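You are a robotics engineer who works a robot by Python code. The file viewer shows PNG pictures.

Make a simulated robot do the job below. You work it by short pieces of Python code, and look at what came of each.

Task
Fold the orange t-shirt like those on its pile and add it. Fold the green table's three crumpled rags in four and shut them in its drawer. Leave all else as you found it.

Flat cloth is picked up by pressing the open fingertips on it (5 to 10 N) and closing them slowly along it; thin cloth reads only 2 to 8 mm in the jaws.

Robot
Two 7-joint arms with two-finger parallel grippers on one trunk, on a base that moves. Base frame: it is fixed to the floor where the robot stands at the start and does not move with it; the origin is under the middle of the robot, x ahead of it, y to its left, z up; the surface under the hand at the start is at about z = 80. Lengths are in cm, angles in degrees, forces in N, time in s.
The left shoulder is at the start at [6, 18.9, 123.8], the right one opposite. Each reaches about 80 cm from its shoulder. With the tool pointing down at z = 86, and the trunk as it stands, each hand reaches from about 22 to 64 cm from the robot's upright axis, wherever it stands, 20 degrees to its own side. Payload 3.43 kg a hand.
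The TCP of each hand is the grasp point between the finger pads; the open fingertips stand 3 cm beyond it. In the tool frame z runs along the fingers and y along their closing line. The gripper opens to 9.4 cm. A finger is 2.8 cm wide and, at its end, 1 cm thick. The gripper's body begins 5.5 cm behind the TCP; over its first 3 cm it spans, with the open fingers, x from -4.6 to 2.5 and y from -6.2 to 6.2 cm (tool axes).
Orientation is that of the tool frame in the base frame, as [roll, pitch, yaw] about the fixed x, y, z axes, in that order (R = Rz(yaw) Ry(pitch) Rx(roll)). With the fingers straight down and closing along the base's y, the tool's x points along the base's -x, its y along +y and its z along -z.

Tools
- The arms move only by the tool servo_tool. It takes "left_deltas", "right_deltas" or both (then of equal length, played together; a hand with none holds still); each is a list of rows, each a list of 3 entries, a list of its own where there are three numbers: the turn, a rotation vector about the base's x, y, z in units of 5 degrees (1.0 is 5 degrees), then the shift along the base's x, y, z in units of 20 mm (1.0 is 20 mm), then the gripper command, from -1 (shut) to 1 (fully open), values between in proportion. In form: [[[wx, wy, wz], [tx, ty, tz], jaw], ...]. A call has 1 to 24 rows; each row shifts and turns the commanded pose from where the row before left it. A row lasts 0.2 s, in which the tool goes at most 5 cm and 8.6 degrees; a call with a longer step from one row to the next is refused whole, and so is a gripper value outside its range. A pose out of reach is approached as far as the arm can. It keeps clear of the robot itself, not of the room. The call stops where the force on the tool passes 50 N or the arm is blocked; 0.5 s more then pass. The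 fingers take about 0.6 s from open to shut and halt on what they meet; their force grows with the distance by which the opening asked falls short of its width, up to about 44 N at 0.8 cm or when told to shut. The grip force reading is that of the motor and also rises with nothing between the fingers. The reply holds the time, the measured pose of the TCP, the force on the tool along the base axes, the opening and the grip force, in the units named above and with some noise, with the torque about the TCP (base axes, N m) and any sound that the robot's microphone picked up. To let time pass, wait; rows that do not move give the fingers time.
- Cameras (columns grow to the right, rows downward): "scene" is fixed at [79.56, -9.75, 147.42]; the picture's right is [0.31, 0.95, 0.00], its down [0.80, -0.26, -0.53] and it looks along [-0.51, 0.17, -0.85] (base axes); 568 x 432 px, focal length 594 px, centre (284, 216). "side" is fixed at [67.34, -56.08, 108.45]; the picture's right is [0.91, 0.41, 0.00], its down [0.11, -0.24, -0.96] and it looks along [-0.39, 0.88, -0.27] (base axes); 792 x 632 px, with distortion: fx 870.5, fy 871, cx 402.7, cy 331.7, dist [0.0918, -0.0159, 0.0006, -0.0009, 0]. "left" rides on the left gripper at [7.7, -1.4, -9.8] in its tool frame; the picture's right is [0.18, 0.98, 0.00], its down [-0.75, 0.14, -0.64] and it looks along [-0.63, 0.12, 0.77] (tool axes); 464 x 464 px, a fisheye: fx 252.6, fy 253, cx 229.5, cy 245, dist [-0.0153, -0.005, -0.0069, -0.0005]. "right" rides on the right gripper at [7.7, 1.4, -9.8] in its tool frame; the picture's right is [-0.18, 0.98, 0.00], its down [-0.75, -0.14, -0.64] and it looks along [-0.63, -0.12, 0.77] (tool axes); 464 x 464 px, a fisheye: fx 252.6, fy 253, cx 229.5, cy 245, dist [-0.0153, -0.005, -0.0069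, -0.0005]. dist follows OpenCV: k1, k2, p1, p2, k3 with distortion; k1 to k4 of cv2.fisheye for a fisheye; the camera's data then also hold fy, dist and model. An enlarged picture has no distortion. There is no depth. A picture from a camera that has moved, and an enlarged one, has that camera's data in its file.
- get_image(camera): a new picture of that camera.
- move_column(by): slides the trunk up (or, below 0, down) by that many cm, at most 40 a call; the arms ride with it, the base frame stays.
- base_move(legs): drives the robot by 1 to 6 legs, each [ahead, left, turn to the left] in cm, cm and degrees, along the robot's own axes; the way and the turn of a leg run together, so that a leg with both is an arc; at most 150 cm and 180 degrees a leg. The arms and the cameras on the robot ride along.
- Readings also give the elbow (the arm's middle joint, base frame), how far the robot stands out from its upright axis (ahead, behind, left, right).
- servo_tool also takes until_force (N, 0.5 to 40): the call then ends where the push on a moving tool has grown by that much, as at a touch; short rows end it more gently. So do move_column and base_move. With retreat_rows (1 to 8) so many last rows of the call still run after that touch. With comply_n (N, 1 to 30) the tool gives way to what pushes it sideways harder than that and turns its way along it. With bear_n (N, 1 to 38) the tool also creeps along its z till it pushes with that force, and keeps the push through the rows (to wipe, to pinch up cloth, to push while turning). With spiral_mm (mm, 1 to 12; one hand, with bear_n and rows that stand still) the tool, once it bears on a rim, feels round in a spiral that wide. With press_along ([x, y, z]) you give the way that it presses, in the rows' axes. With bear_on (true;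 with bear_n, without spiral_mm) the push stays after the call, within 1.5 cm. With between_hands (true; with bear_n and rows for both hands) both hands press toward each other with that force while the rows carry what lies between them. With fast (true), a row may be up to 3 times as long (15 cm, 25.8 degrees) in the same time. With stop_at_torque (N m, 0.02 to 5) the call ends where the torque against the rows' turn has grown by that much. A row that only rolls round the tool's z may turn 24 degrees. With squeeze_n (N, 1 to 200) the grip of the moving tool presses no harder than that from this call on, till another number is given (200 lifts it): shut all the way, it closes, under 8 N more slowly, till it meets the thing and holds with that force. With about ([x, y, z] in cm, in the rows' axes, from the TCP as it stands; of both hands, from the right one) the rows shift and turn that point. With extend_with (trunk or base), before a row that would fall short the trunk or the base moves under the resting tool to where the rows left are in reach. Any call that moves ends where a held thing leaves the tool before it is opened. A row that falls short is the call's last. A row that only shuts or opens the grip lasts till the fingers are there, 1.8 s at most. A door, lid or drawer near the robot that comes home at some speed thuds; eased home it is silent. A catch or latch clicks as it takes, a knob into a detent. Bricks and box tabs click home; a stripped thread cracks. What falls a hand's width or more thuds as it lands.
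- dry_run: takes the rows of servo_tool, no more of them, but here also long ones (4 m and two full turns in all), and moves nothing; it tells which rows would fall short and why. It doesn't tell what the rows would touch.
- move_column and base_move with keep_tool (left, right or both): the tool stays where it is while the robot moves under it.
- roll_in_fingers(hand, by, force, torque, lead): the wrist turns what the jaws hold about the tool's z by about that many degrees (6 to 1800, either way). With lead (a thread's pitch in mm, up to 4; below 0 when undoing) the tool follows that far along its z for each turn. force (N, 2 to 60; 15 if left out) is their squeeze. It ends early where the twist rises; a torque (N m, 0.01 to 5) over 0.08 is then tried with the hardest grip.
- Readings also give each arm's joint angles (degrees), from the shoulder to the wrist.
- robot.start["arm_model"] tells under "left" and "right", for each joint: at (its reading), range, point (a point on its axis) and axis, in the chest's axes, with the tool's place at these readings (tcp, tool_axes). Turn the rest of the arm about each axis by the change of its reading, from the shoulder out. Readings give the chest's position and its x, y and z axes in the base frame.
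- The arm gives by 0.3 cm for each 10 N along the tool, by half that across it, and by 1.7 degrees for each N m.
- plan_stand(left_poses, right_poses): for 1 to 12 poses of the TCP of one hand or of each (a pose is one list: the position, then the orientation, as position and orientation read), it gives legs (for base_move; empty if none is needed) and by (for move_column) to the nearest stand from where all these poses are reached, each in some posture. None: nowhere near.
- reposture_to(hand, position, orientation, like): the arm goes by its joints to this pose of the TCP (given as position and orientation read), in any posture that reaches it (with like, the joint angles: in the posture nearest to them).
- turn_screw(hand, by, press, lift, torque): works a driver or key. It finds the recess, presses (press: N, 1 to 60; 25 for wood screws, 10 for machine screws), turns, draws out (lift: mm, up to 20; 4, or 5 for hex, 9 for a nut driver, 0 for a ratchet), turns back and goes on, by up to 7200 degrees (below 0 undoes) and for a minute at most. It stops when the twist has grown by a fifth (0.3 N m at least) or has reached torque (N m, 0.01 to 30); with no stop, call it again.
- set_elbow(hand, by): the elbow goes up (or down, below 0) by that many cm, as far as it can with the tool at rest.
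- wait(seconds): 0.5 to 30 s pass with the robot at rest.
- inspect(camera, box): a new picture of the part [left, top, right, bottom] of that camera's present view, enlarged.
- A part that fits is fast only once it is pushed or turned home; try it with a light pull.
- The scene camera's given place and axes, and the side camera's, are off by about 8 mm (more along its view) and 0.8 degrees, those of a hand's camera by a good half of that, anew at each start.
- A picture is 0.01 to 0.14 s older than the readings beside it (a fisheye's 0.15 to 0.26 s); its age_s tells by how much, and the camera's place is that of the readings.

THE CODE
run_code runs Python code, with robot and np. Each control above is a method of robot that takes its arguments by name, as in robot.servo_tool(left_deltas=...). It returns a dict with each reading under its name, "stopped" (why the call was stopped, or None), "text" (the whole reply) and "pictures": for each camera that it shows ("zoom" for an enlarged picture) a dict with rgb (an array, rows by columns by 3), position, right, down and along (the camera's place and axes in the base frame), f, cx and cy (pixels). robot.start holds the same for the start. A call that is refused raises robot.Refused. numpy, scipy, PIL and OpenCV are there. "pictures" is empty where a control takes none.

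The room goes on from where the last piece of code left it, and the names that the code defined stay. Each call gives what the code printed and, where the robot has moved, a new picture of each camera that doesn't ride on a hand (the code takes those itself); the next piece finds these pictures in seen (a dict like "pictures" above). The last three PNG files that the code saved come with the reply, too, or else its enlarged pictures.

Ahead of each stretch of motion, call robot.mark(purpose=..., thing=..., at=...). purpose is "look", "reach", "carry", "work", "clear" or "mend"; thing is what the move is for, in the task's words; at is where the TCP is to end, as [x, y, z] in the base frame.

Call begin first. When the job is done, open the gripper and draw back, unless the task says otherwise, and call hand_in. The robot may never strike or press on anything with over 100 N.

Request:
begin()

```text
The code runs in /workdir/runs/start0.
time: 0.0
left_position: [46.53, 20.56, 97.53]
left_orientation: [180.0, 0.3, -179.8]
left_ft_force: [0.0, 0.0, 0.0]
left_torque: [0.0, 0.0, 0.0]
left_opening: 9.4
left_grasp_force: 0.0
left_joint angles: [2.3, 37.8, 23.4, 92.9, 0.0, 25.5, -2.2]
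left_elbow: [31.29, 19.9, 141.0]
right_position: [32.98, -12.54, 103.95]
right_orientation: [179.9, 0.4, -180.0]
right_ft_force: [0.0, 0.0, 0.0]
right_torque: [0.0, 0.0, 0.0]
right_opening: 9.4
right_grasp_force: 0.1
right_joint angles: [-13.2, 12.8, 26.2, 124.2, 0.1, 16.4, 13.1]
right_elbow: [21.81, -15.21, 149.41]
trunk travel left (down, up): [-81.0, 18.0]
robot x, y, heading: [0.12, 0.02, 0.2]
stands out: [51.0, 23.0, 27.0, 27.0]
chest position: [0.19, 0.04, 123.75]
chest axes: [[1.0, 0.0, -0.0016], [0.0, 1.0, -0.0002], [0.0016, 0.0002, 1.0]]
at 0 s; pictures: scene, side
```

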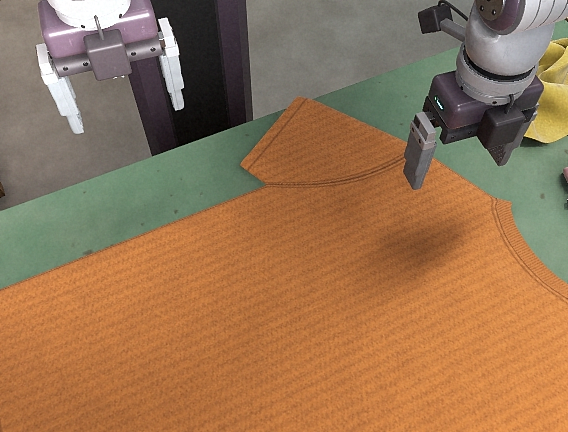

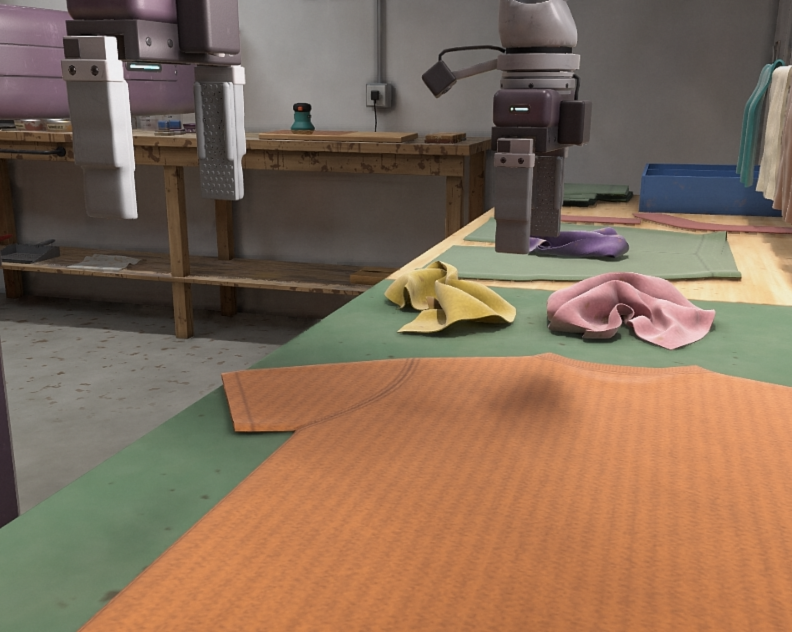

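```python
from PIL import Image
import cv2, json
print(robot.start.keys())
print(robot.start['arm_model'])
for c in ['left','right']:
    r=robot.get_image(camera=c)
    p=r['pictures'][c]
    print({k:v for k,v in p.items() if k!='rgb'})
    Image.fromarray(p['rgb']).resize((928,928),Image.LANCZOS).save(c+'.png')
print(r['text'])
```

```text
dict_keys(['stopped', 'text', 'time', 'left_position', 'left_orientation', 'left_ft_force', 'left_torque', 'left_opening', 'left_grasp_force', 'left_joint angles', 'left_elbow', 'right_position', 'right_orientation', 'right_ft_force', 'right_torque', 'right_opening', 'right_grasp_force', 'right_joint angles', 'right_elbow', 'trunk travel left (down, up)', 'robot x, y, heading', 'stands out', 'chest position', 'chest axes', 'pictures', 'arm_model'])
{'left': {'at': [2.32, 37.83, 23.36, 92.89, 0.02, 25.5, -2.17], 'range': [[-129.0, 129.0], [-18.0, 155.0], [-26.0, 95.0], [2.0, 147.0], [-164.0, 164.0], [-115.0, 55.0], [-172.0, 172.0]], 'point': [[5.81, 18.86, -9.95], [5.8, 18.85, 0.05], [15.5, 19.24, 12.61], [31.06, 19.87, 17.25], [37.97, 20.15, 10.99], [46.03, 20.48, -5.53], [46.1, 20.49, -12.53]], 'axis': [[-0.0016, -0.0002, 1.0], [-0.0404, 0.9992, 0.0002], [-0.0404, 0.9992, 0.0002], [-0.0404, 0.9992, 0.0002], [-0.4383, -0.0179, 0.8986], [-0.0408, 0.9992, 0.0], [-0.009, -0.0004, 1.0]], 'slides': [False, False, False, False, False, False, False], 'tcp': [46.22, 20.49, -26.03], 'tool_axes': [[-1.0, -0.003, -0.009], [-0.003, 1.0, 0.0003], [0.009, 0.0004, -1.0]]}, 'right': {'at': [-13.22, 12.79, 26.15, 124.19, 0.11, 16.35, 13.15], 'range': [[-129.0, 129.0], [-18.0, 155.0], [-26.0, 95.0], [2.0, 147.0], [-164.0, 164.0], [-115.0, 55.0], [-172.0, 172.0]], 'point': [[5.81, -18.91, -9.95], [5.8, -18.91, 0.05], [9.19, -18.11, 15.53], [21.51, -15.22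, 25.72], [27.2, -13.88, 18.46], [32.43, -12.66, 0.86], [32.5, -12.64, -6.14]], 'axis': [[0.0016, 0.0002, -1.0], [-0.2287, 0.9735, -0.0001], [-0.2287, 0.9735, -0.0001], [-0.2287, 0.9735, -0.0001], [0.284, 0.0666, -0.9565], [-0.2269, 0.9739, 0.0004], [0.0102, 0.0028, -0.9999]], 'slides': [False, False, False, False, False, False, False], 'tcp': [32.64, -12.6, -19.64], 'tool_axes': [[-0.9999, 0.0006, -0.0102], [0.0006, 1.0, 0.0028], [0.0102, 0.0028, -0.9999]]}}
{'position': array([ 38.8 ,  19.1 , 107.25]), 'right': array([-0.1876,  0.9823, -0.0016]), 'down': array([0.7495, 0.1443, 0.6461]), 'along': array([ 0.6348,  0.1201, -0.7633]), 'f': 252.6, 'cx': 229.5, 'cy': 245.0, 'fy': 253.0, 'dist': array([-0.0153, -0.005 , -0.0069, -0.0005]), 'model': 'fisheye', 'age_s': 0.172}
{'position': array([ 25.12, -11.1 , 113.73]), 'right': array([0.184 , 0.9829, 0.0033]), 'down': array([ 0.7492, -0.1424,  0.6468]), 'along': array([ 0.6363, -0.1165, -0.7627]), 'f': 252.6, 'cx': 229.5, 'cy': 245.0, 'fy': 253.0, 'dist': array([-0.0153, -0.005 , -0.0069, -0.0005]), 'model': 'fisheye', 'age_s': 0.263}
taken
at 0 s; pictures: left.png, right.png
```

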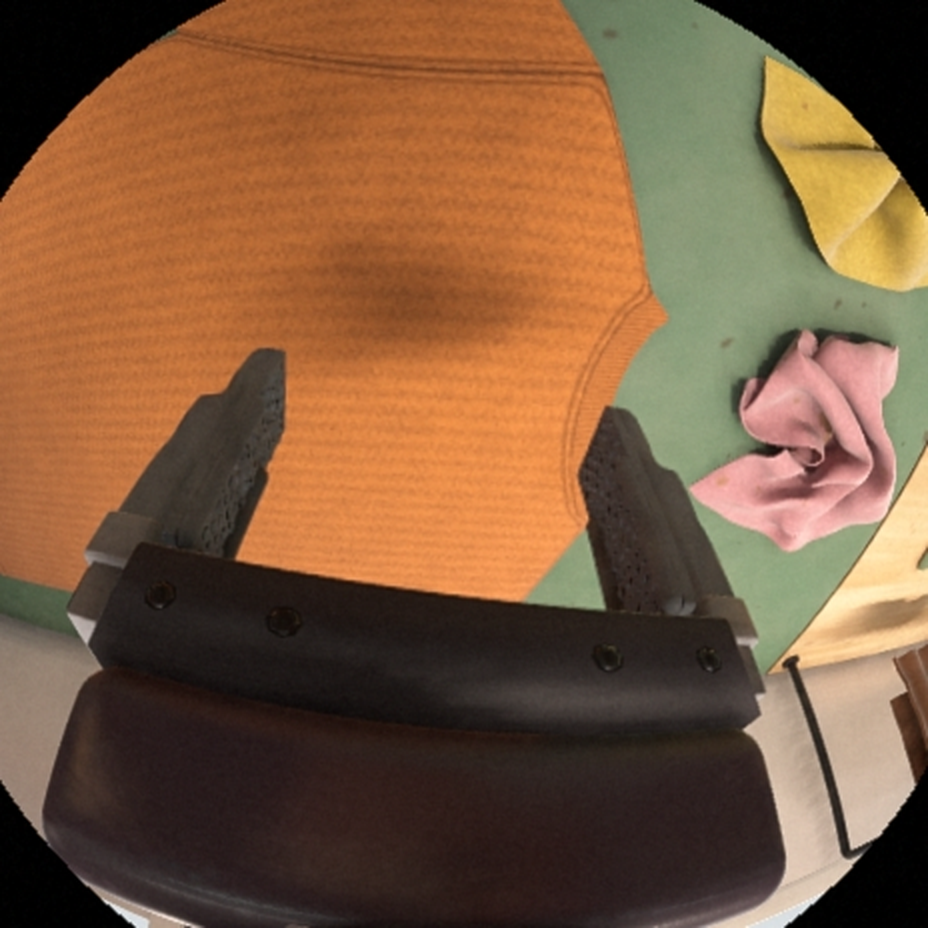

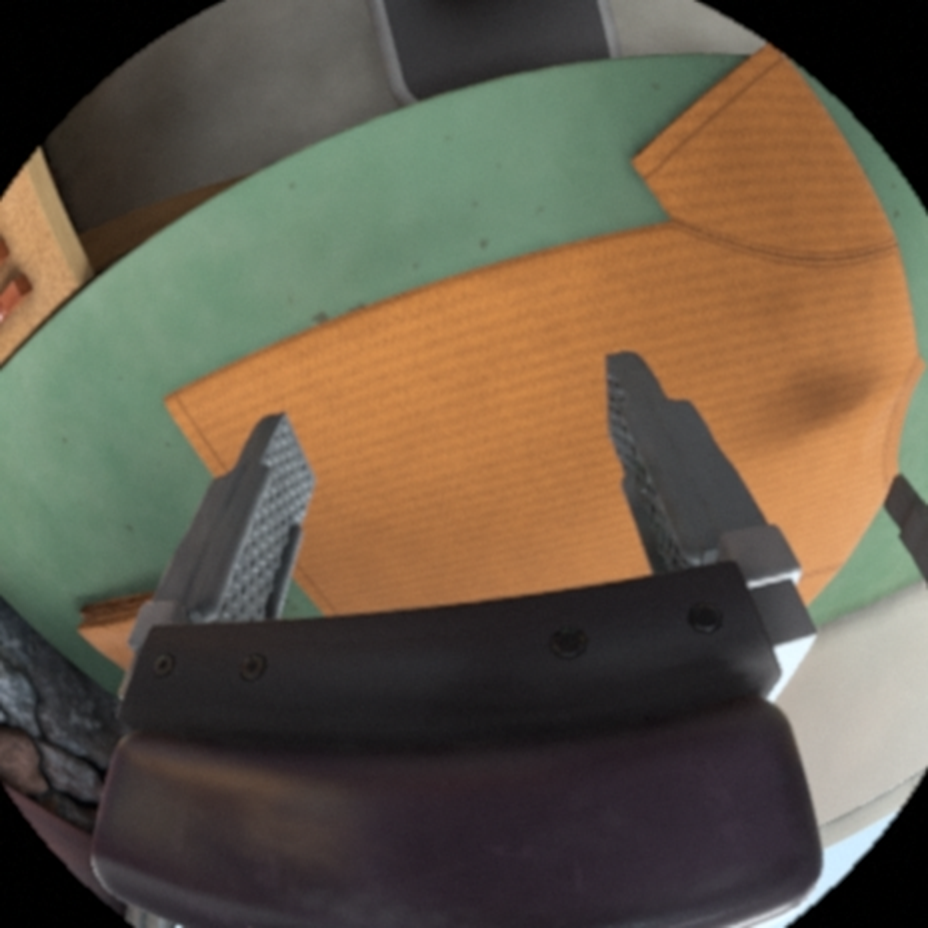

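```python
from scipy.spatial.transform import Rotation as Rot
def proj(p,P):
    P=np.asarray(P,float); d=P-np.asarray(p['position'])
    x=d@np.asarray(p['right']); y=d@np.asarray(p['down']); z=d@np.asarray(p['along'])
    fx=p['f']; fy=p.get('fy',fx); dist=p.get('dist')
    if p.get('model')=='fisheye':
        r=np.hypot(x,y)+1e-9; th=np.arctan2(r,z); k=dist
        td=th*(1+k[0]*th**2+k[1]*th**4+k[2]*th**6+k[3]*th**8)
        u=fx*td*x/r+p['cx']; v=fy*td*y/r+p['cy']; ok=th<1.25
    else:
        zz=np.where(z>1e-3,z,1e-3); a=x/zz;b=y/zz; ok=(z>1e-3)
        if dist is not None:
            r2=a*a+b*b; ok=ok&(r2<1); k1,k2,p1,p2,k3=dist
            g=1+k1*r2+k2*r2**2+k3*r2**3
            a,b=a*g+2*p1*a*b+p2*(r2+2*a*a), b*g+p1*(r2+2*b*b)+2*p2*a*b
        u=fx*a+p['cx']; v=fy*b+p['cy']
    return u,v,ok
def ray(p,u,v):
    fx=p['f']; fy=p.get('fy',fx); dist=p.get('dist')
    a=(u-p['cx'])/fx; b=(v-p['cy'])/fy
    if p.get('model')=='fisheye':
        td=np.hypot(a,b)+1e-12; th=td; k=dist
        for i in range(30): th=td/(1+k[0]*th**2+k[1]*th**4+k[2]*th**6+k[3]*th**8)
        d=np.array([np.sin(th)*a/td,np.sin(th)*b/td,np.cos(th)])
    else:
        if dist is not None:
            q=cv2.undistortPoints(np.array([[[a,b]]],float),np.eye(3),np.array(dist,float))[0,0]; a,b=q
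        d=np.array([a,b,1.])
    w=d[0]*np.asarray(p['right'])+d[1]*np.asarray(p['down'])+d[2]*np.asarray(p['along'])
    return w/np.linalg.norm(w)
def hit(p,u,v,z=80):
    w=ray(p,u,v); o=np.asarray(p['position']); return o+w*(z-o[2])/w[2]
def tri(obs):
    A=np.zeros((3,3)); b=np.zeros(3)
    for p,u,v in obs:
        w=ray(p,u,v); M=np.eye(3)-np.outer(w,w); A+=M; b+=M@np.asarray(p['position'])
    X=np.linalg.solve(A,b)
    return X,[float(np.linalg.norm(np.cross(X-np.asarray(p['position']),ray(p,u,v)))) for p,u,v in obs]
def ortho(p,xr,yr,z=80,s=8,grid=10,name=None):
    # picture: up = +x, left = +y
    xs=np.arange(xr[1],xr[0],-1/s); ys=np.arange(yr[1],yr[0],-1/s)
    Y,X=np.meshgrid(ys,xs); P=np.stack([X,Y,np.full_like(X,z)],-1)
    u,v,ok=proj(p,P)
    im=cv2.remap(np.ascontiguousarray(p['rgb']),u.astype('f4'),v.astype('f4'),cv2.INTER_CUBIC); im[~ok]=0
    if grid:
        ov=im.copy()
        for x in np.arange(np.ceil(xr[0]/grid)*grid,xr[1],grid):
            r=int(round((xr[1]-x)*s)); cv2.line(ov,(0,r),(im.shape[1],r),(255,255,255),1)
        for y in np.arange(np.ceil(yr[0]/grid)*grid,yr[1],grid):
            c=int(round((yr[1]-y)*s)); cv2.line(ov,(c,0),(c,im.shape[0]),(255,255,255),1)
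        im=cv2.addWeighted(im,.72,ov,.28,0)
        for x in np.arange(np.ceil(xr[0]/grid)*grid,xr[1],grid):
            r=int(round((xr[1]-x)*s)); cv2.putText(im,'%g'%x,(2,r-2),0,.42,(0,255,255),1,cv2.LINE_AA)
        for y in np.arange(np.ceil(yr[0]/grid)*grid,yr[1],grid):
            c=int(round((yr[1]-y)*s)); cv2.putText(im,'%g'%y,(c+2,12),0,.42,(0,255,255),1,cv2.LINE_AA)
    if name: Image.fromarray(im).save(name)
    return im
def pic(c): return robot.get_image(camera=c)['pictures'][c]
def save(p,name,k=2):
    h,w=p['rgb'].shape[:2]; Image.fromarray(p['rgb']).resize((int(w*k),int(h*k)),Image.LANCZOS).save(name)
L0=pic('left'); R0=pic('right'); S0=pic('scene'); D0=pic('side')
ortho(R0,(10,120),(-100,60),s=7,name='a.png')
ortho(L0,(10,120),(-60,100),s=7,name='b.png')
ortho(D0,(10,120),(-40,160),s=6,name='c.png')
```

```text
at 0 s; pictures: a.png, b.png, c.png
```

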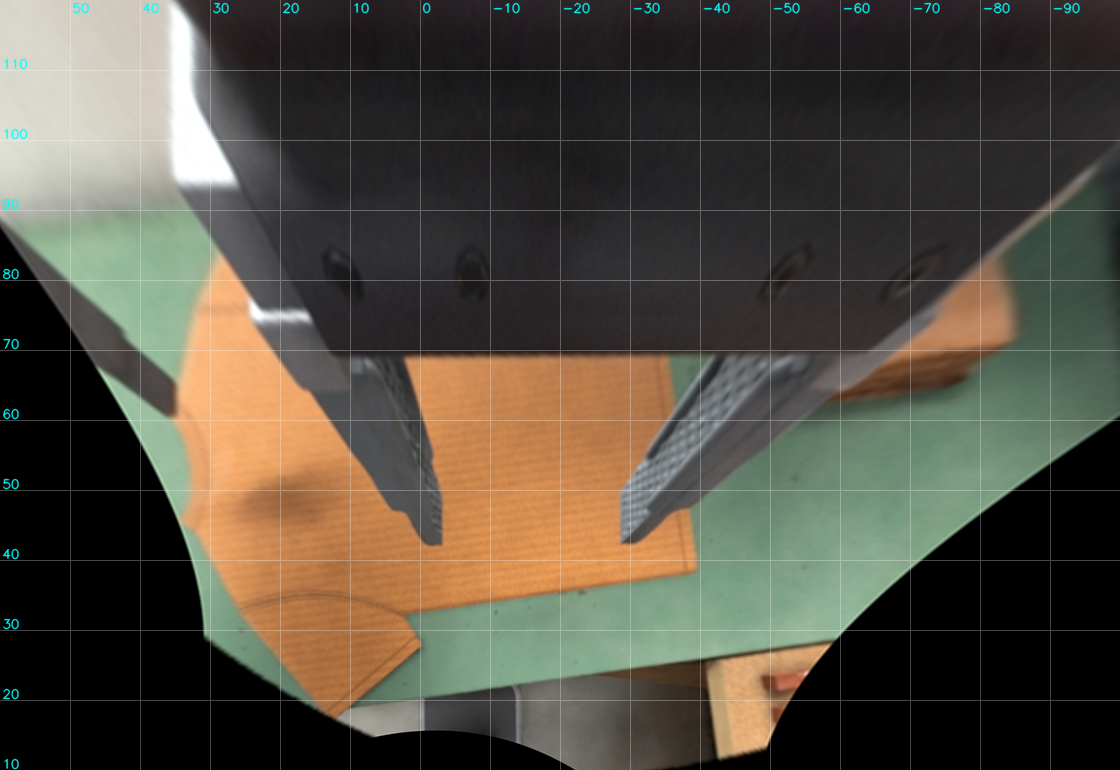

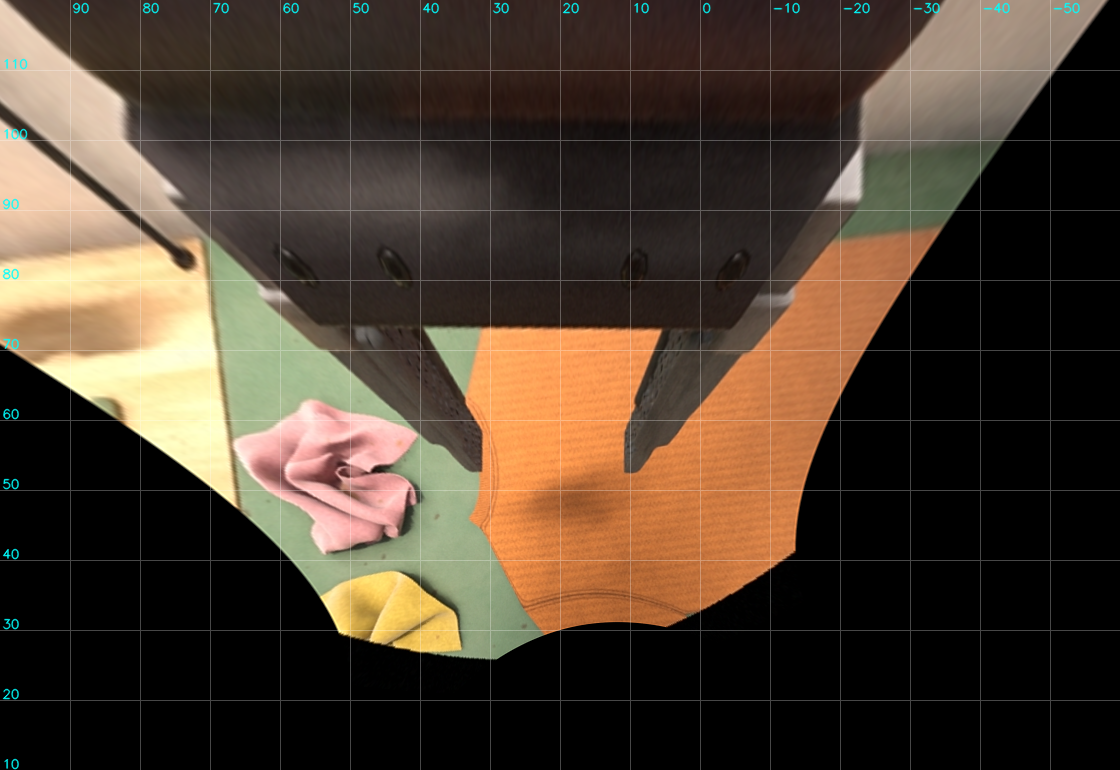

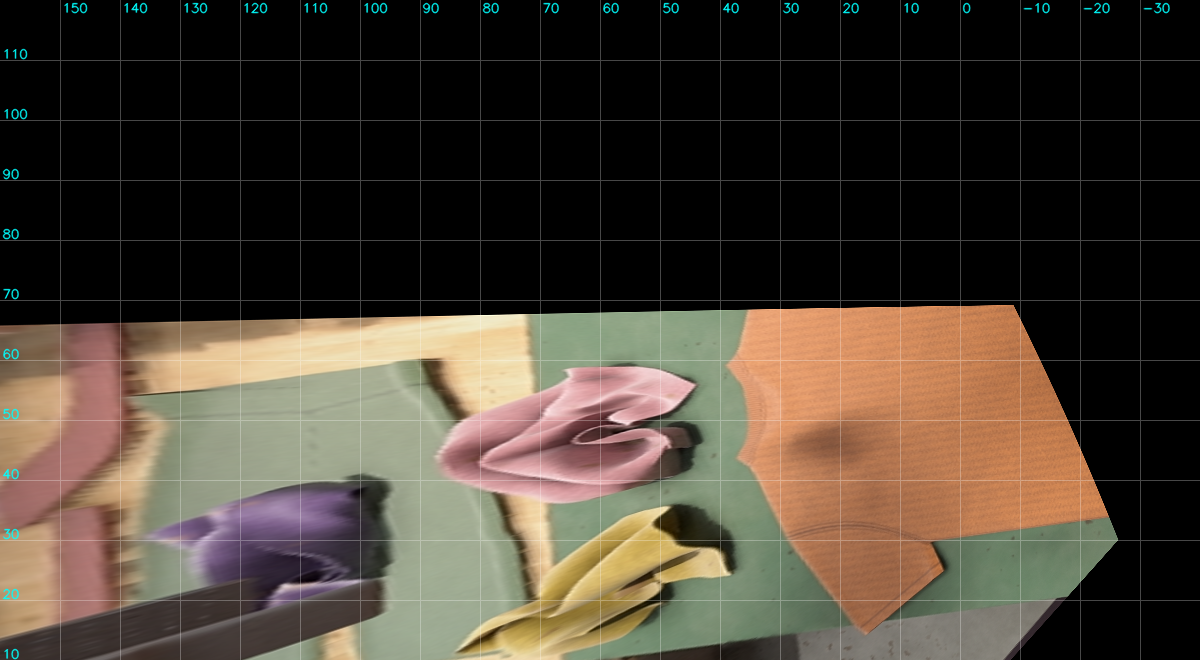

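```python
a=robot.inspect(camera='right',box=[0,50,130,200])['pictures']['zoom']; save(a,'a.png',1)
b=robot.inspect(camera='right',box=[0,250,130,430])['pictures']['zoom']; save(b,'b.png',1)
c=robot.inspect(camera='side',box=[370,150,792,380])['pictures']['zoom']; save(c,'c.png',1)
print(a['rgb'].shape, {k:v for k,v in a.items() if k!='rgb'})
```

```text
(464, 464, 3) {'position': array([ 25.12, -11.1 , 113.73]), 'right': array([0.184 , 0.9829, 0.0033]), 'down': array([ 0.7492, -0.1424,  0.6468]), 'along': array([ 0.6363, -0.1165, -0.7627]), 'f': 237.5, 'cx': 509.1, 'cy': 509.1, 'age_s': 0.263}
at 0 s; pictures: a.png, b.png, c.png
```

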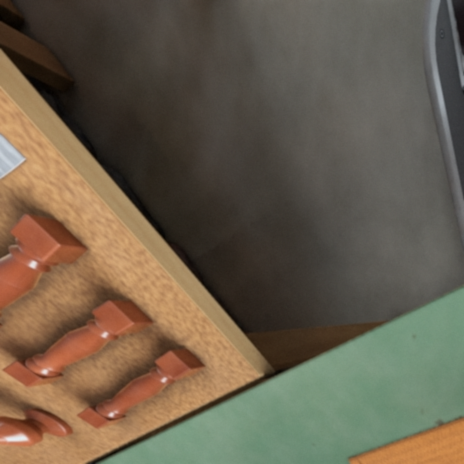

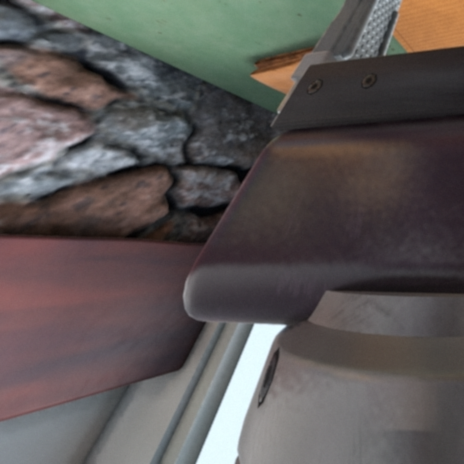

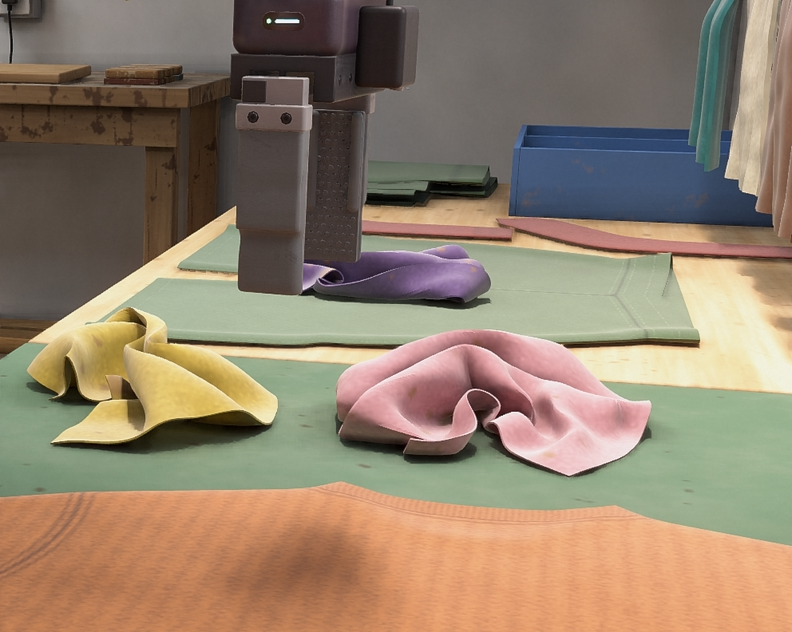

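```python
ST=dict(robot.start)
JAW={'left':1.0,'right':1.0}
def upd(r):
    for k,v in r.items():
        if k not in('pictures','text'): ST[k]=v
    return r
def pos(h): return np.array(ST[h+'_position'],float)
def ori(h): return Rot.from_euler('xyz',ST[h+'_orientation'],degrees=True)
RD=Rot.from_matrix(np.array([[-1,0,0],[0,1,0],[0,0,-1.]]))
def Rz(a): return Rot.from_euler('z',a,degrees=True)
def Ry(a): return Rot.from_euler('y',a,degrees=True)
def Rx(a): return Rot.from_euler('x',a,degrees=True)
def O(yaw=0,tilt=0,tdir=None):
    # fingers down, turned by yaw; fingertips tilted by tilt towards heading tdir (default yaw)
    if tdir is None: tdir=yaw
    ax=np.array([np.sin(np.radians(tdir)),-np.cos(np.radians(tdir)),0])
    return Rot.from_rotvec(ax*np.radians(tilt))*Rz(yaw)*RD
def eul(R): return [float(x) for x in R.as_euler('xyz',degrees=True)]
def j(op): return float(np.clip(op/9.4*2-1,-1,1))
def mkrows(wl=None,wr=None,step=4.0,astep=8.0,n=None,start=None):
    # waypoints: (pos|None, Rot|None, jaw|None); the same count for both hands
    W={h:w for h,w in(('left',wl),('right',wr)) if w is not None}
    cur={h:([pos(h),ori(h),JAW[h]] if not start or h not in start else list(start[h])) for h in W}
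    rows={h:[] for h in W}
    K=len(next(iter(W.values())))
    for i in range(K):
        seg={};m=1
        for h in W:
            w=W[h][i]; p,R,g=(list(w)+[None]*3)[:3]
            p=cur[h][0] if p is None else np.array(p,float); R=cur[h][1] if R is None else R; g=cur[h][2] if g is None else g
            dp=p-cur[h][0]; rv=np.degrees((R*cur[h][1].inv()).as_rotvec())
            seg[h]=(dp,rv,cur[h][2],g); cur[h]=[p,R,g]
            m=max(m,int(np.ceil(np.linalg.norm(dp)/step-1e-6)),int(np.ceil(np.linalg.norm(rv)/astep-1e-6)))
        if n is not None: m=max(m,n[i] if hasattr(n,'__len__') else n)
        for h in W:
            dp,rv,g0,g1=seg[h]
            for k in range(m): rows[h].append([(rv/m/5).tolist(),(dp/m/2).tolist(),float(g0+(g1-g0)*(k+1)/m)])
    return rows
def show(r=None,hs=('left','right')):
    for h in hs:
        print(h,np.round(pos(h),1),np.round(ST[h+'_orientation'],0),'F',ST[h+'_ft_force'],'op',ST[h+'_opening'],'g',ST[h+'_grasp_force'])
    if r is not None: print('stopped:',r['stopped'],'| t',ST['time'],'base',ST['robot x, y, heading'],'chest z',ST['chest position'][2])
def play(rows,quiet=False,**kw):
    N=len(next(iter(rows.values()))); r=None
    k=int(np.ceil(N/24)); sz=int(np.ceil(N/k))
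    for i in range(0,N,sz):
        r=upd(robot.servo_tool(**{h+'_deltas':v[i:i+sz] for h,v in rows.items()},**kw))
        for h,v in rows.items(): JAW[h]=v[i:i+sz][-1][2]
        if r['stopped']: break
    if not quiet: show(r,tuple(rows))
    return r
def go(wl=None,wr=None,step=4.0,astep=8.0,n=None,quiet=False,**kw):
    return play(mkrows(wl,wr,step,astep,n),quiet,**kw)
def dry(wl=None,wr=None):
    rows=mkrows(wl,wr,step=400,astep=170)
    r=robot.dry_run(**{h+'_deltas':v for h,v in rows.items()}); print(r['text']); return r
r=dry([([45,32,125],O(0,22))],[([42,-32,125],O(-15,22))])
print(r.keys())
for x in (70,75,80,85):
  for t in (0,30,45):
    print(x,t,robot.plan_stand(right_poses=[[x,-19,83]+eul(O(0,t))])['text'])
```

```text
every row is in reach
dict_keys(['stopped', 'text', 'every row is in reach', 'pictures'])
70 0 legs: [[22.5, 0.0, 0.0]]
by: 0.0
70 30 legs: [[15.0, 0.0, 0.0]]
by: 0.0
70 45 legs: [[7.5, 0.0, 0.0]]
by: -10.0
75 0 legs: [[22.5, 0.0, 0.0]]
by: -10.0
75 30 legs: [[15.0, 0.0, 0.0]]
by: -10.0
75 45 legs: [[15.0, 0.0, 0.0]]
by: 0.0
80 0 legs: [[22.5, 0.0, 0.0], [0.0, 0.0, 15.0]]
by: -10.0
80 30 legs: [[22.5, 0.0, 0.0]]
by: 0.0
80 45 legs: [[15.0, 0.0, 0.0]]
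by: -10.0
85 0 legs: [[22.5, -7.5, 0.0], [0.0, 0.0, 30.0]]
by: -20.0
85 30 legs: [[22.5, 0.0, 0.0]]
by: -20.0
85 45 legs: [[22.5, 0.0, 0.0]]
by: -10.0
at 0 s; pictures: scene, side
```

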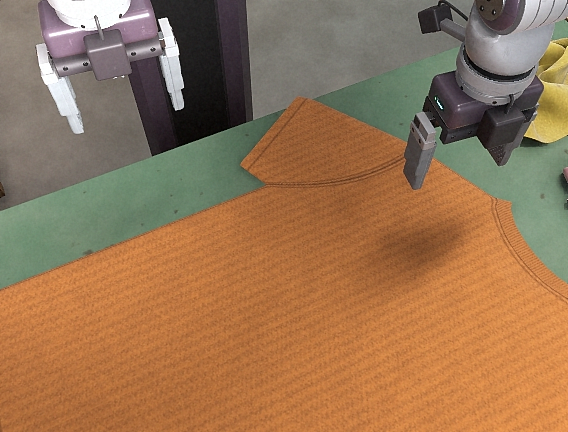

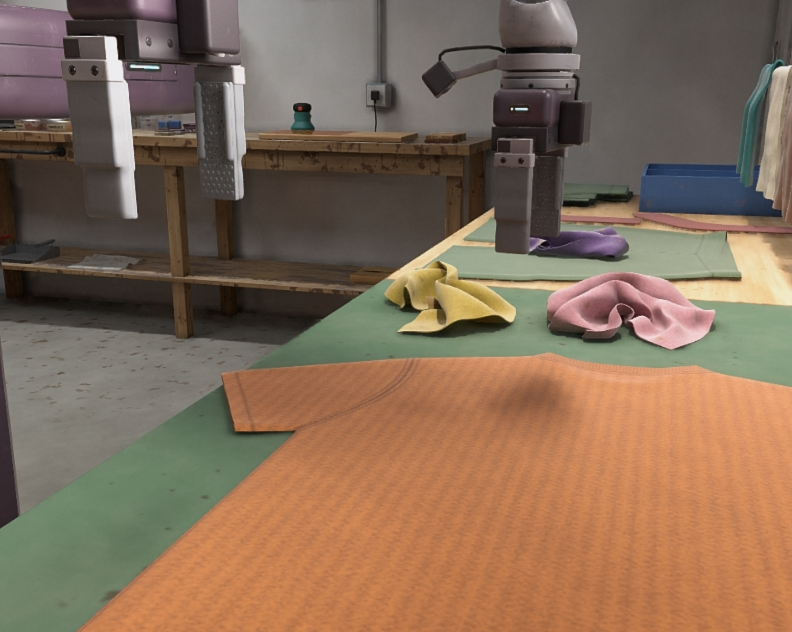

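```python
robot.mark(purpose='look',thing='the pile and the rags',at=[44,-34,122])
go([([45,30,122],O(5,24))],[([44,-34,122],O(-25,24))])
L1=pic('left'); R1=pic('right')
save(L1,'a.png'); save(R1,'b.png')
```

```text
left [ 45.  30. 122.] [-180.   24. -175.] F [-0.1, 0.3, 0.2] op 9.4 g 0.0
right [ 44.  -34.  122.1] [180.  24. 155.] F [0.3, -0.7, 0.1] op 9.4 g 0.2
stopped: None | t 2.1 base [0.12, 0.02, 0.2] chest z 123.75
at 2 s; pictures: scene, side, a.png, b.png
```

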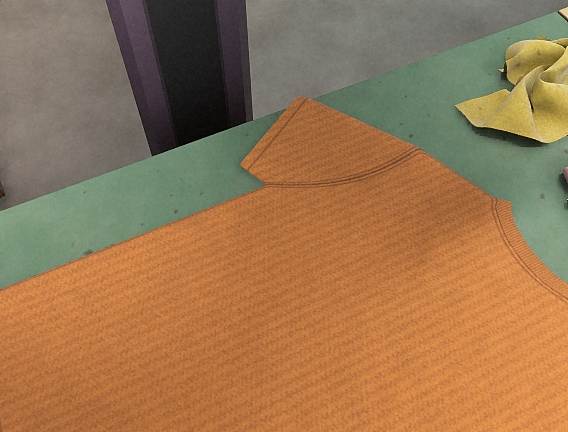

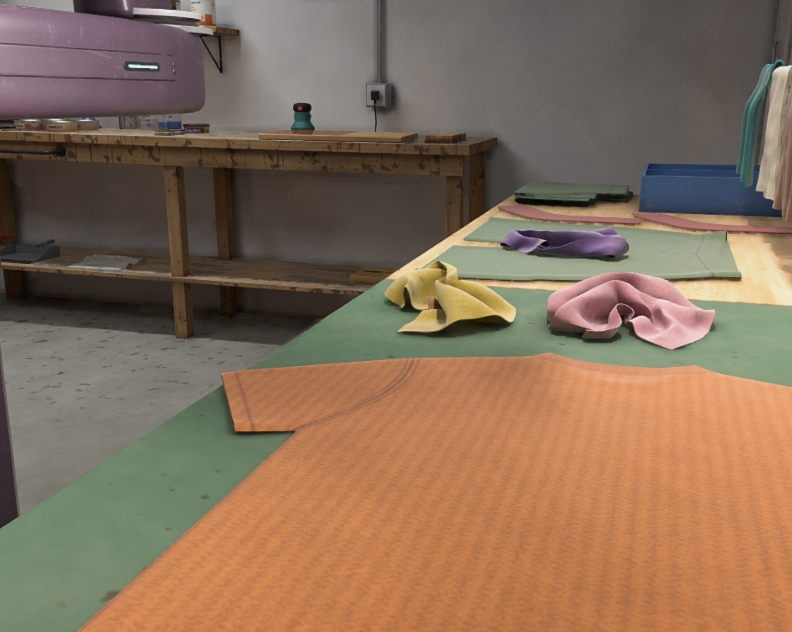

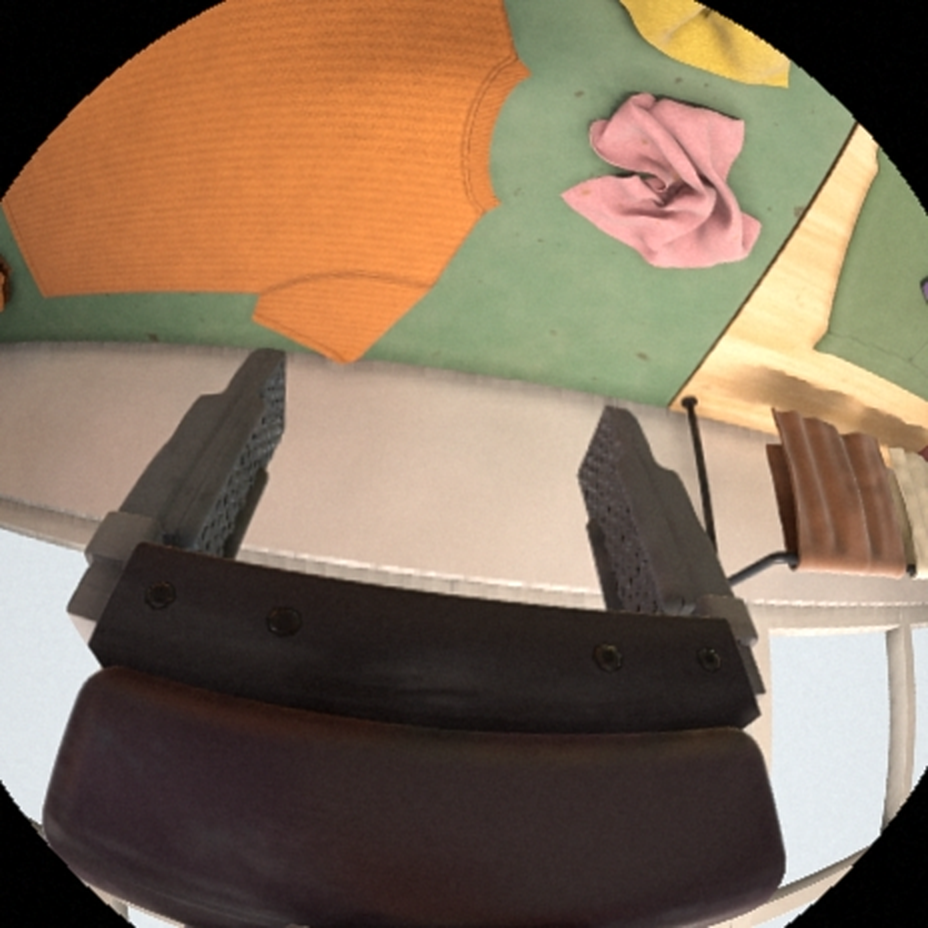

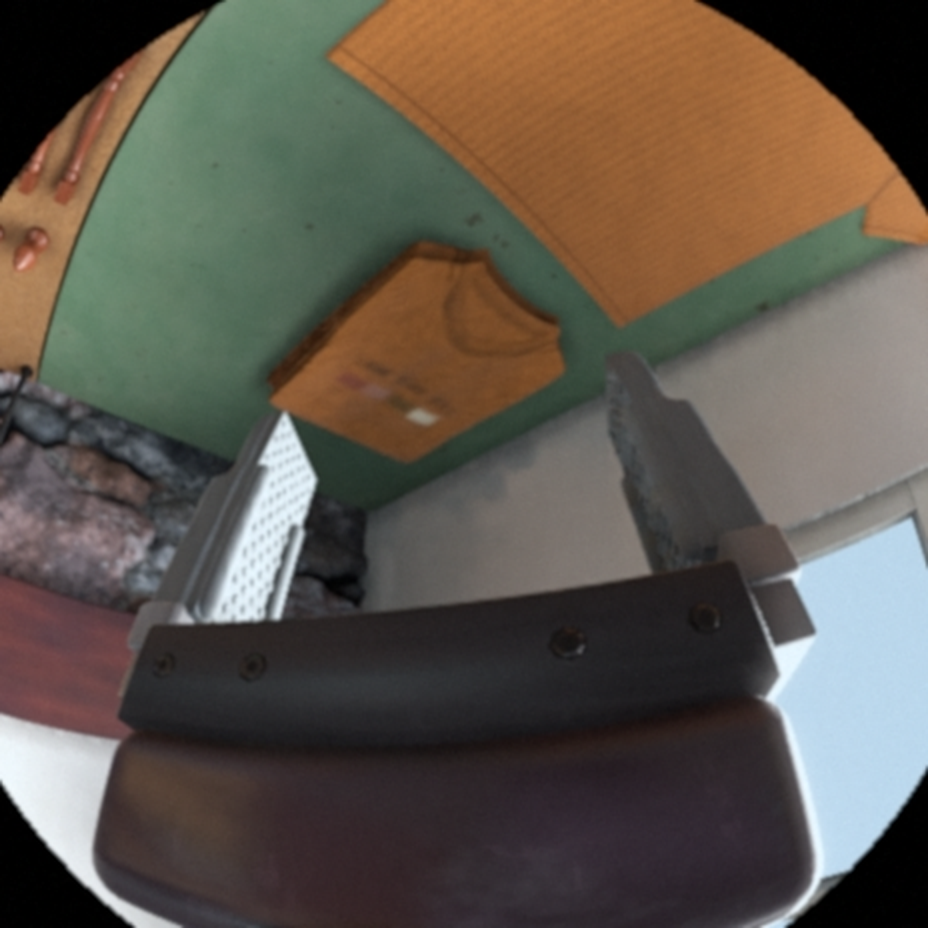

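```python
ortho(R1,(20,120),(-110,30),s=8,name='a.png')
ortho(L1,(20,120),(-50,100),s=8,name='b.png')
P1=robot.inspect(camera='right',box=[120,95,300,250])['pictures']['zoom']; save(P1,'c.png',2)
```

```text
at 2 s; pictures: a.png, b.png, c.png
```

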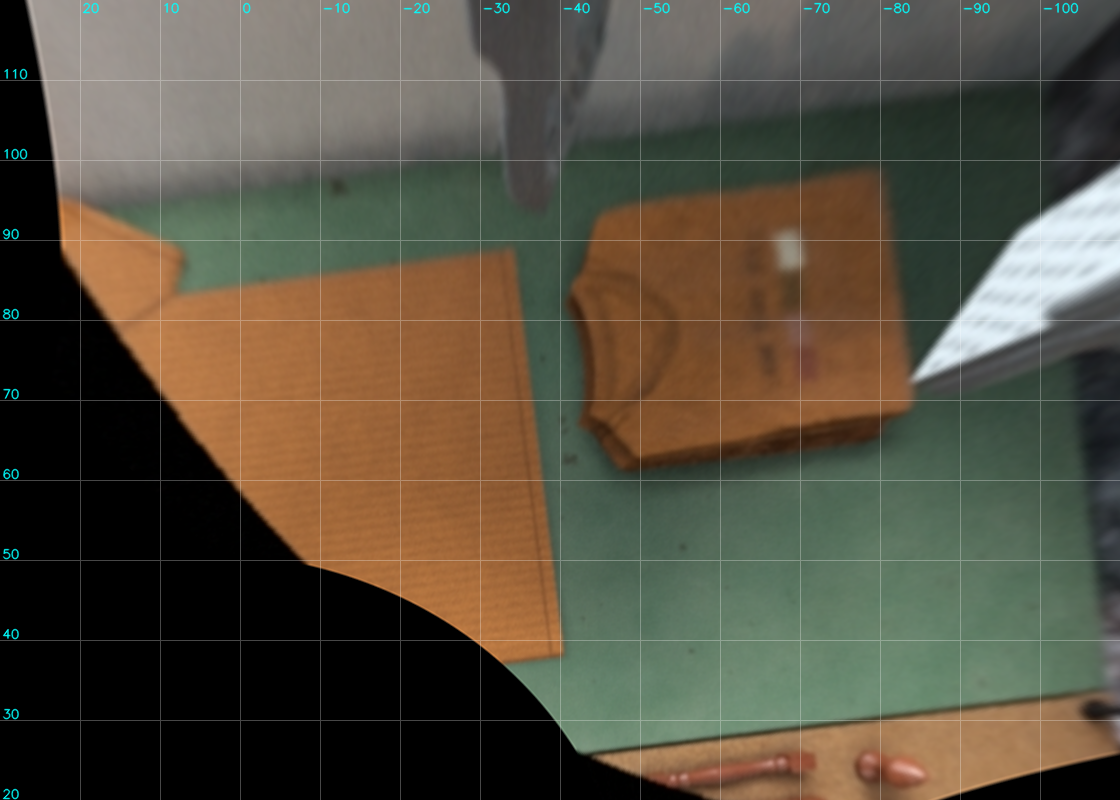

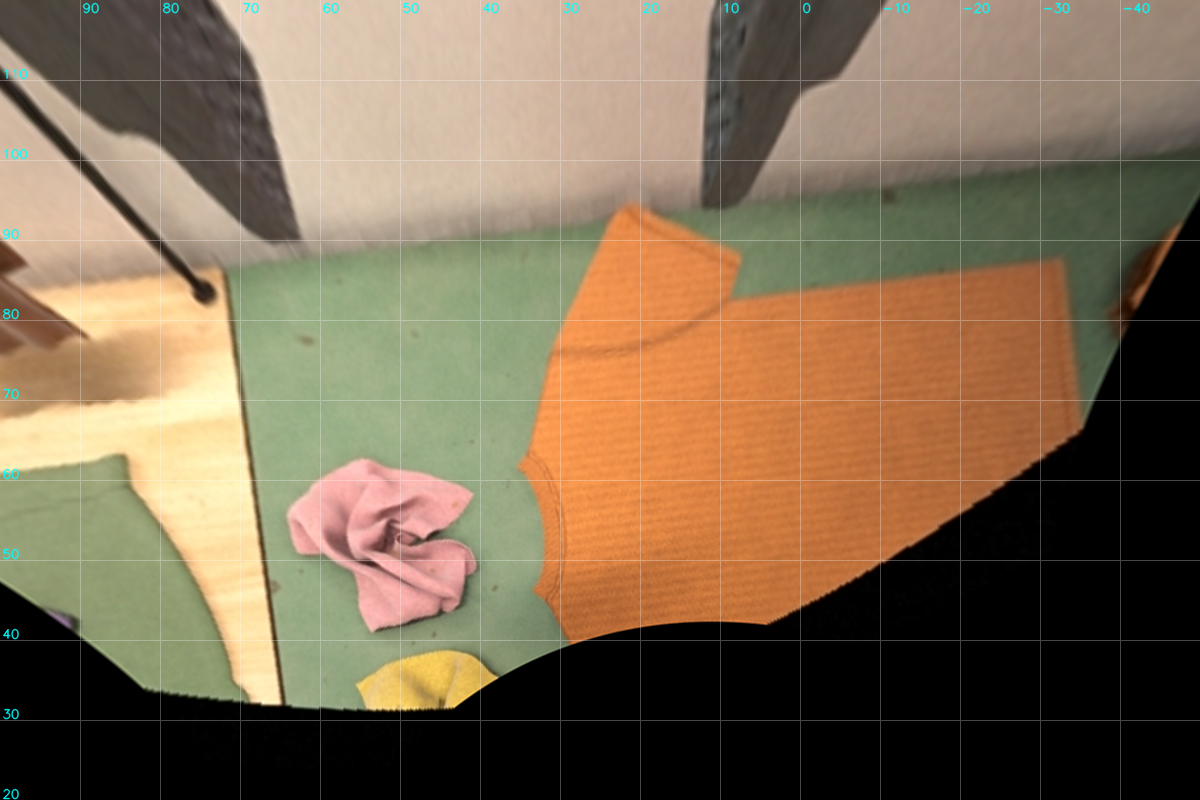

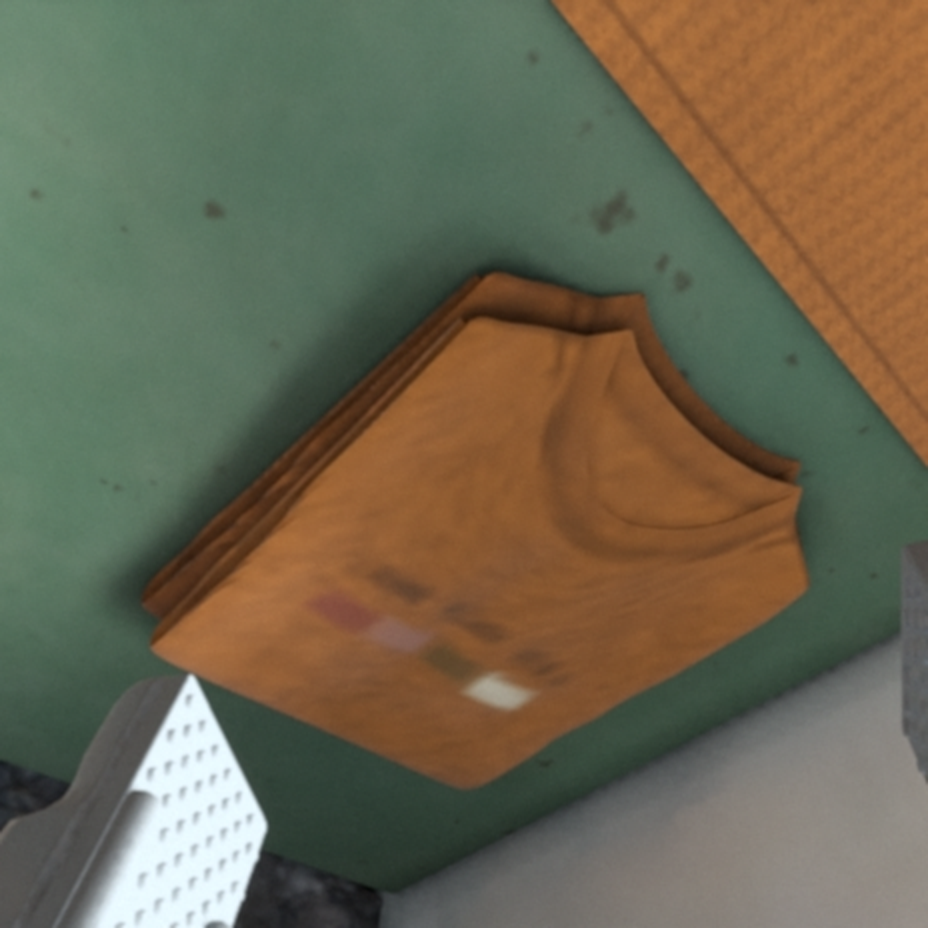

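```python
a=robot.inspect(camera='scene',box=[430,10,568,160])['pictures']['zoom']; save(a,'a.png',1.5)
b=robot.inspect(camera='side',box=[370,170,700,350])['pictures']['zoom']; save(b,'b.png',1.5)
c=robot.inspect(camera='left',box=[330,30,464,330])['pictures']['zoom']; save(c,'c.png',2)
S1=pic('scene'); D1=pic('side')
```

```text
at 2 s; pictures: a.png, b.png, c.png
```

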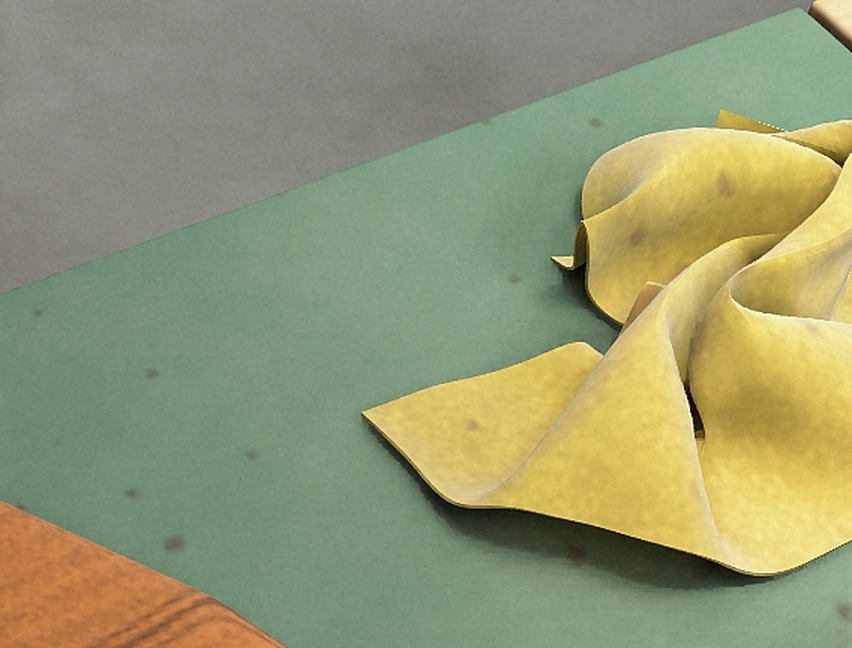

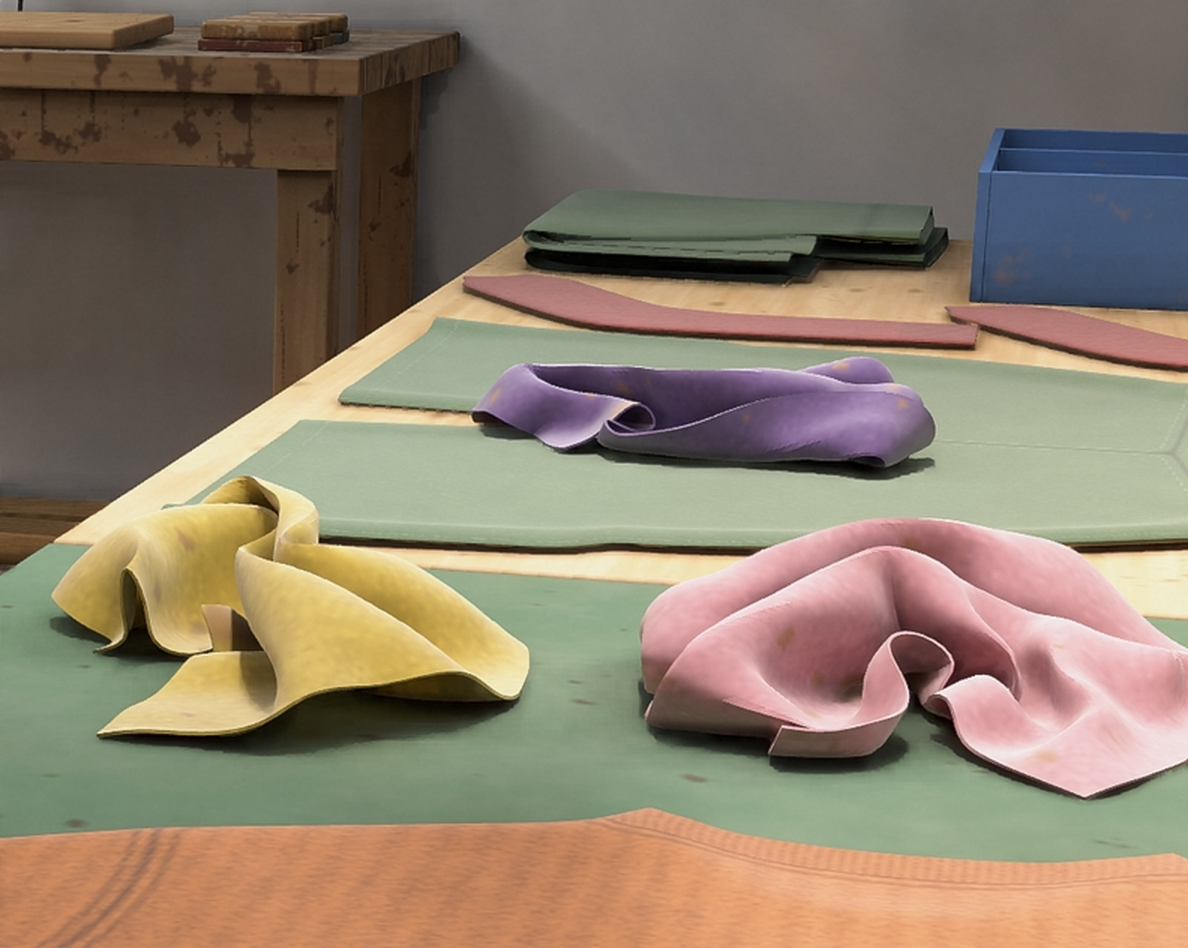

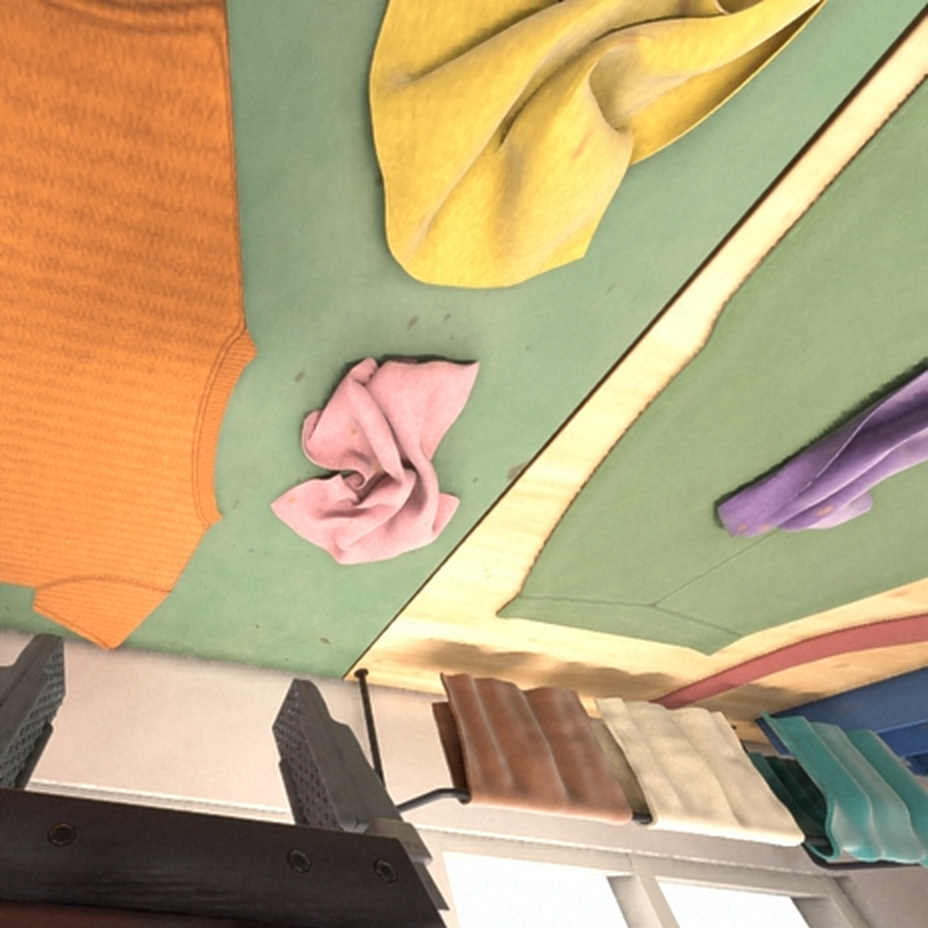

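```python
a=robot.inspect(camera='scene',box=[505,25,568,85])['pictures']['zoom']; save(a,'a.png',1.5)
b=robot.inspect(camera='side',box=[380,250,520,345])['pictures']['zoom']; save(b,'b.png',1.5)
c=robot.inspect(camera='side',box=[535,255,725,365])['pictures']['zoom']; save(c,'c.png',1.5)
```

```text
at 2 s; pictures: a.png, b.png, c.png
```

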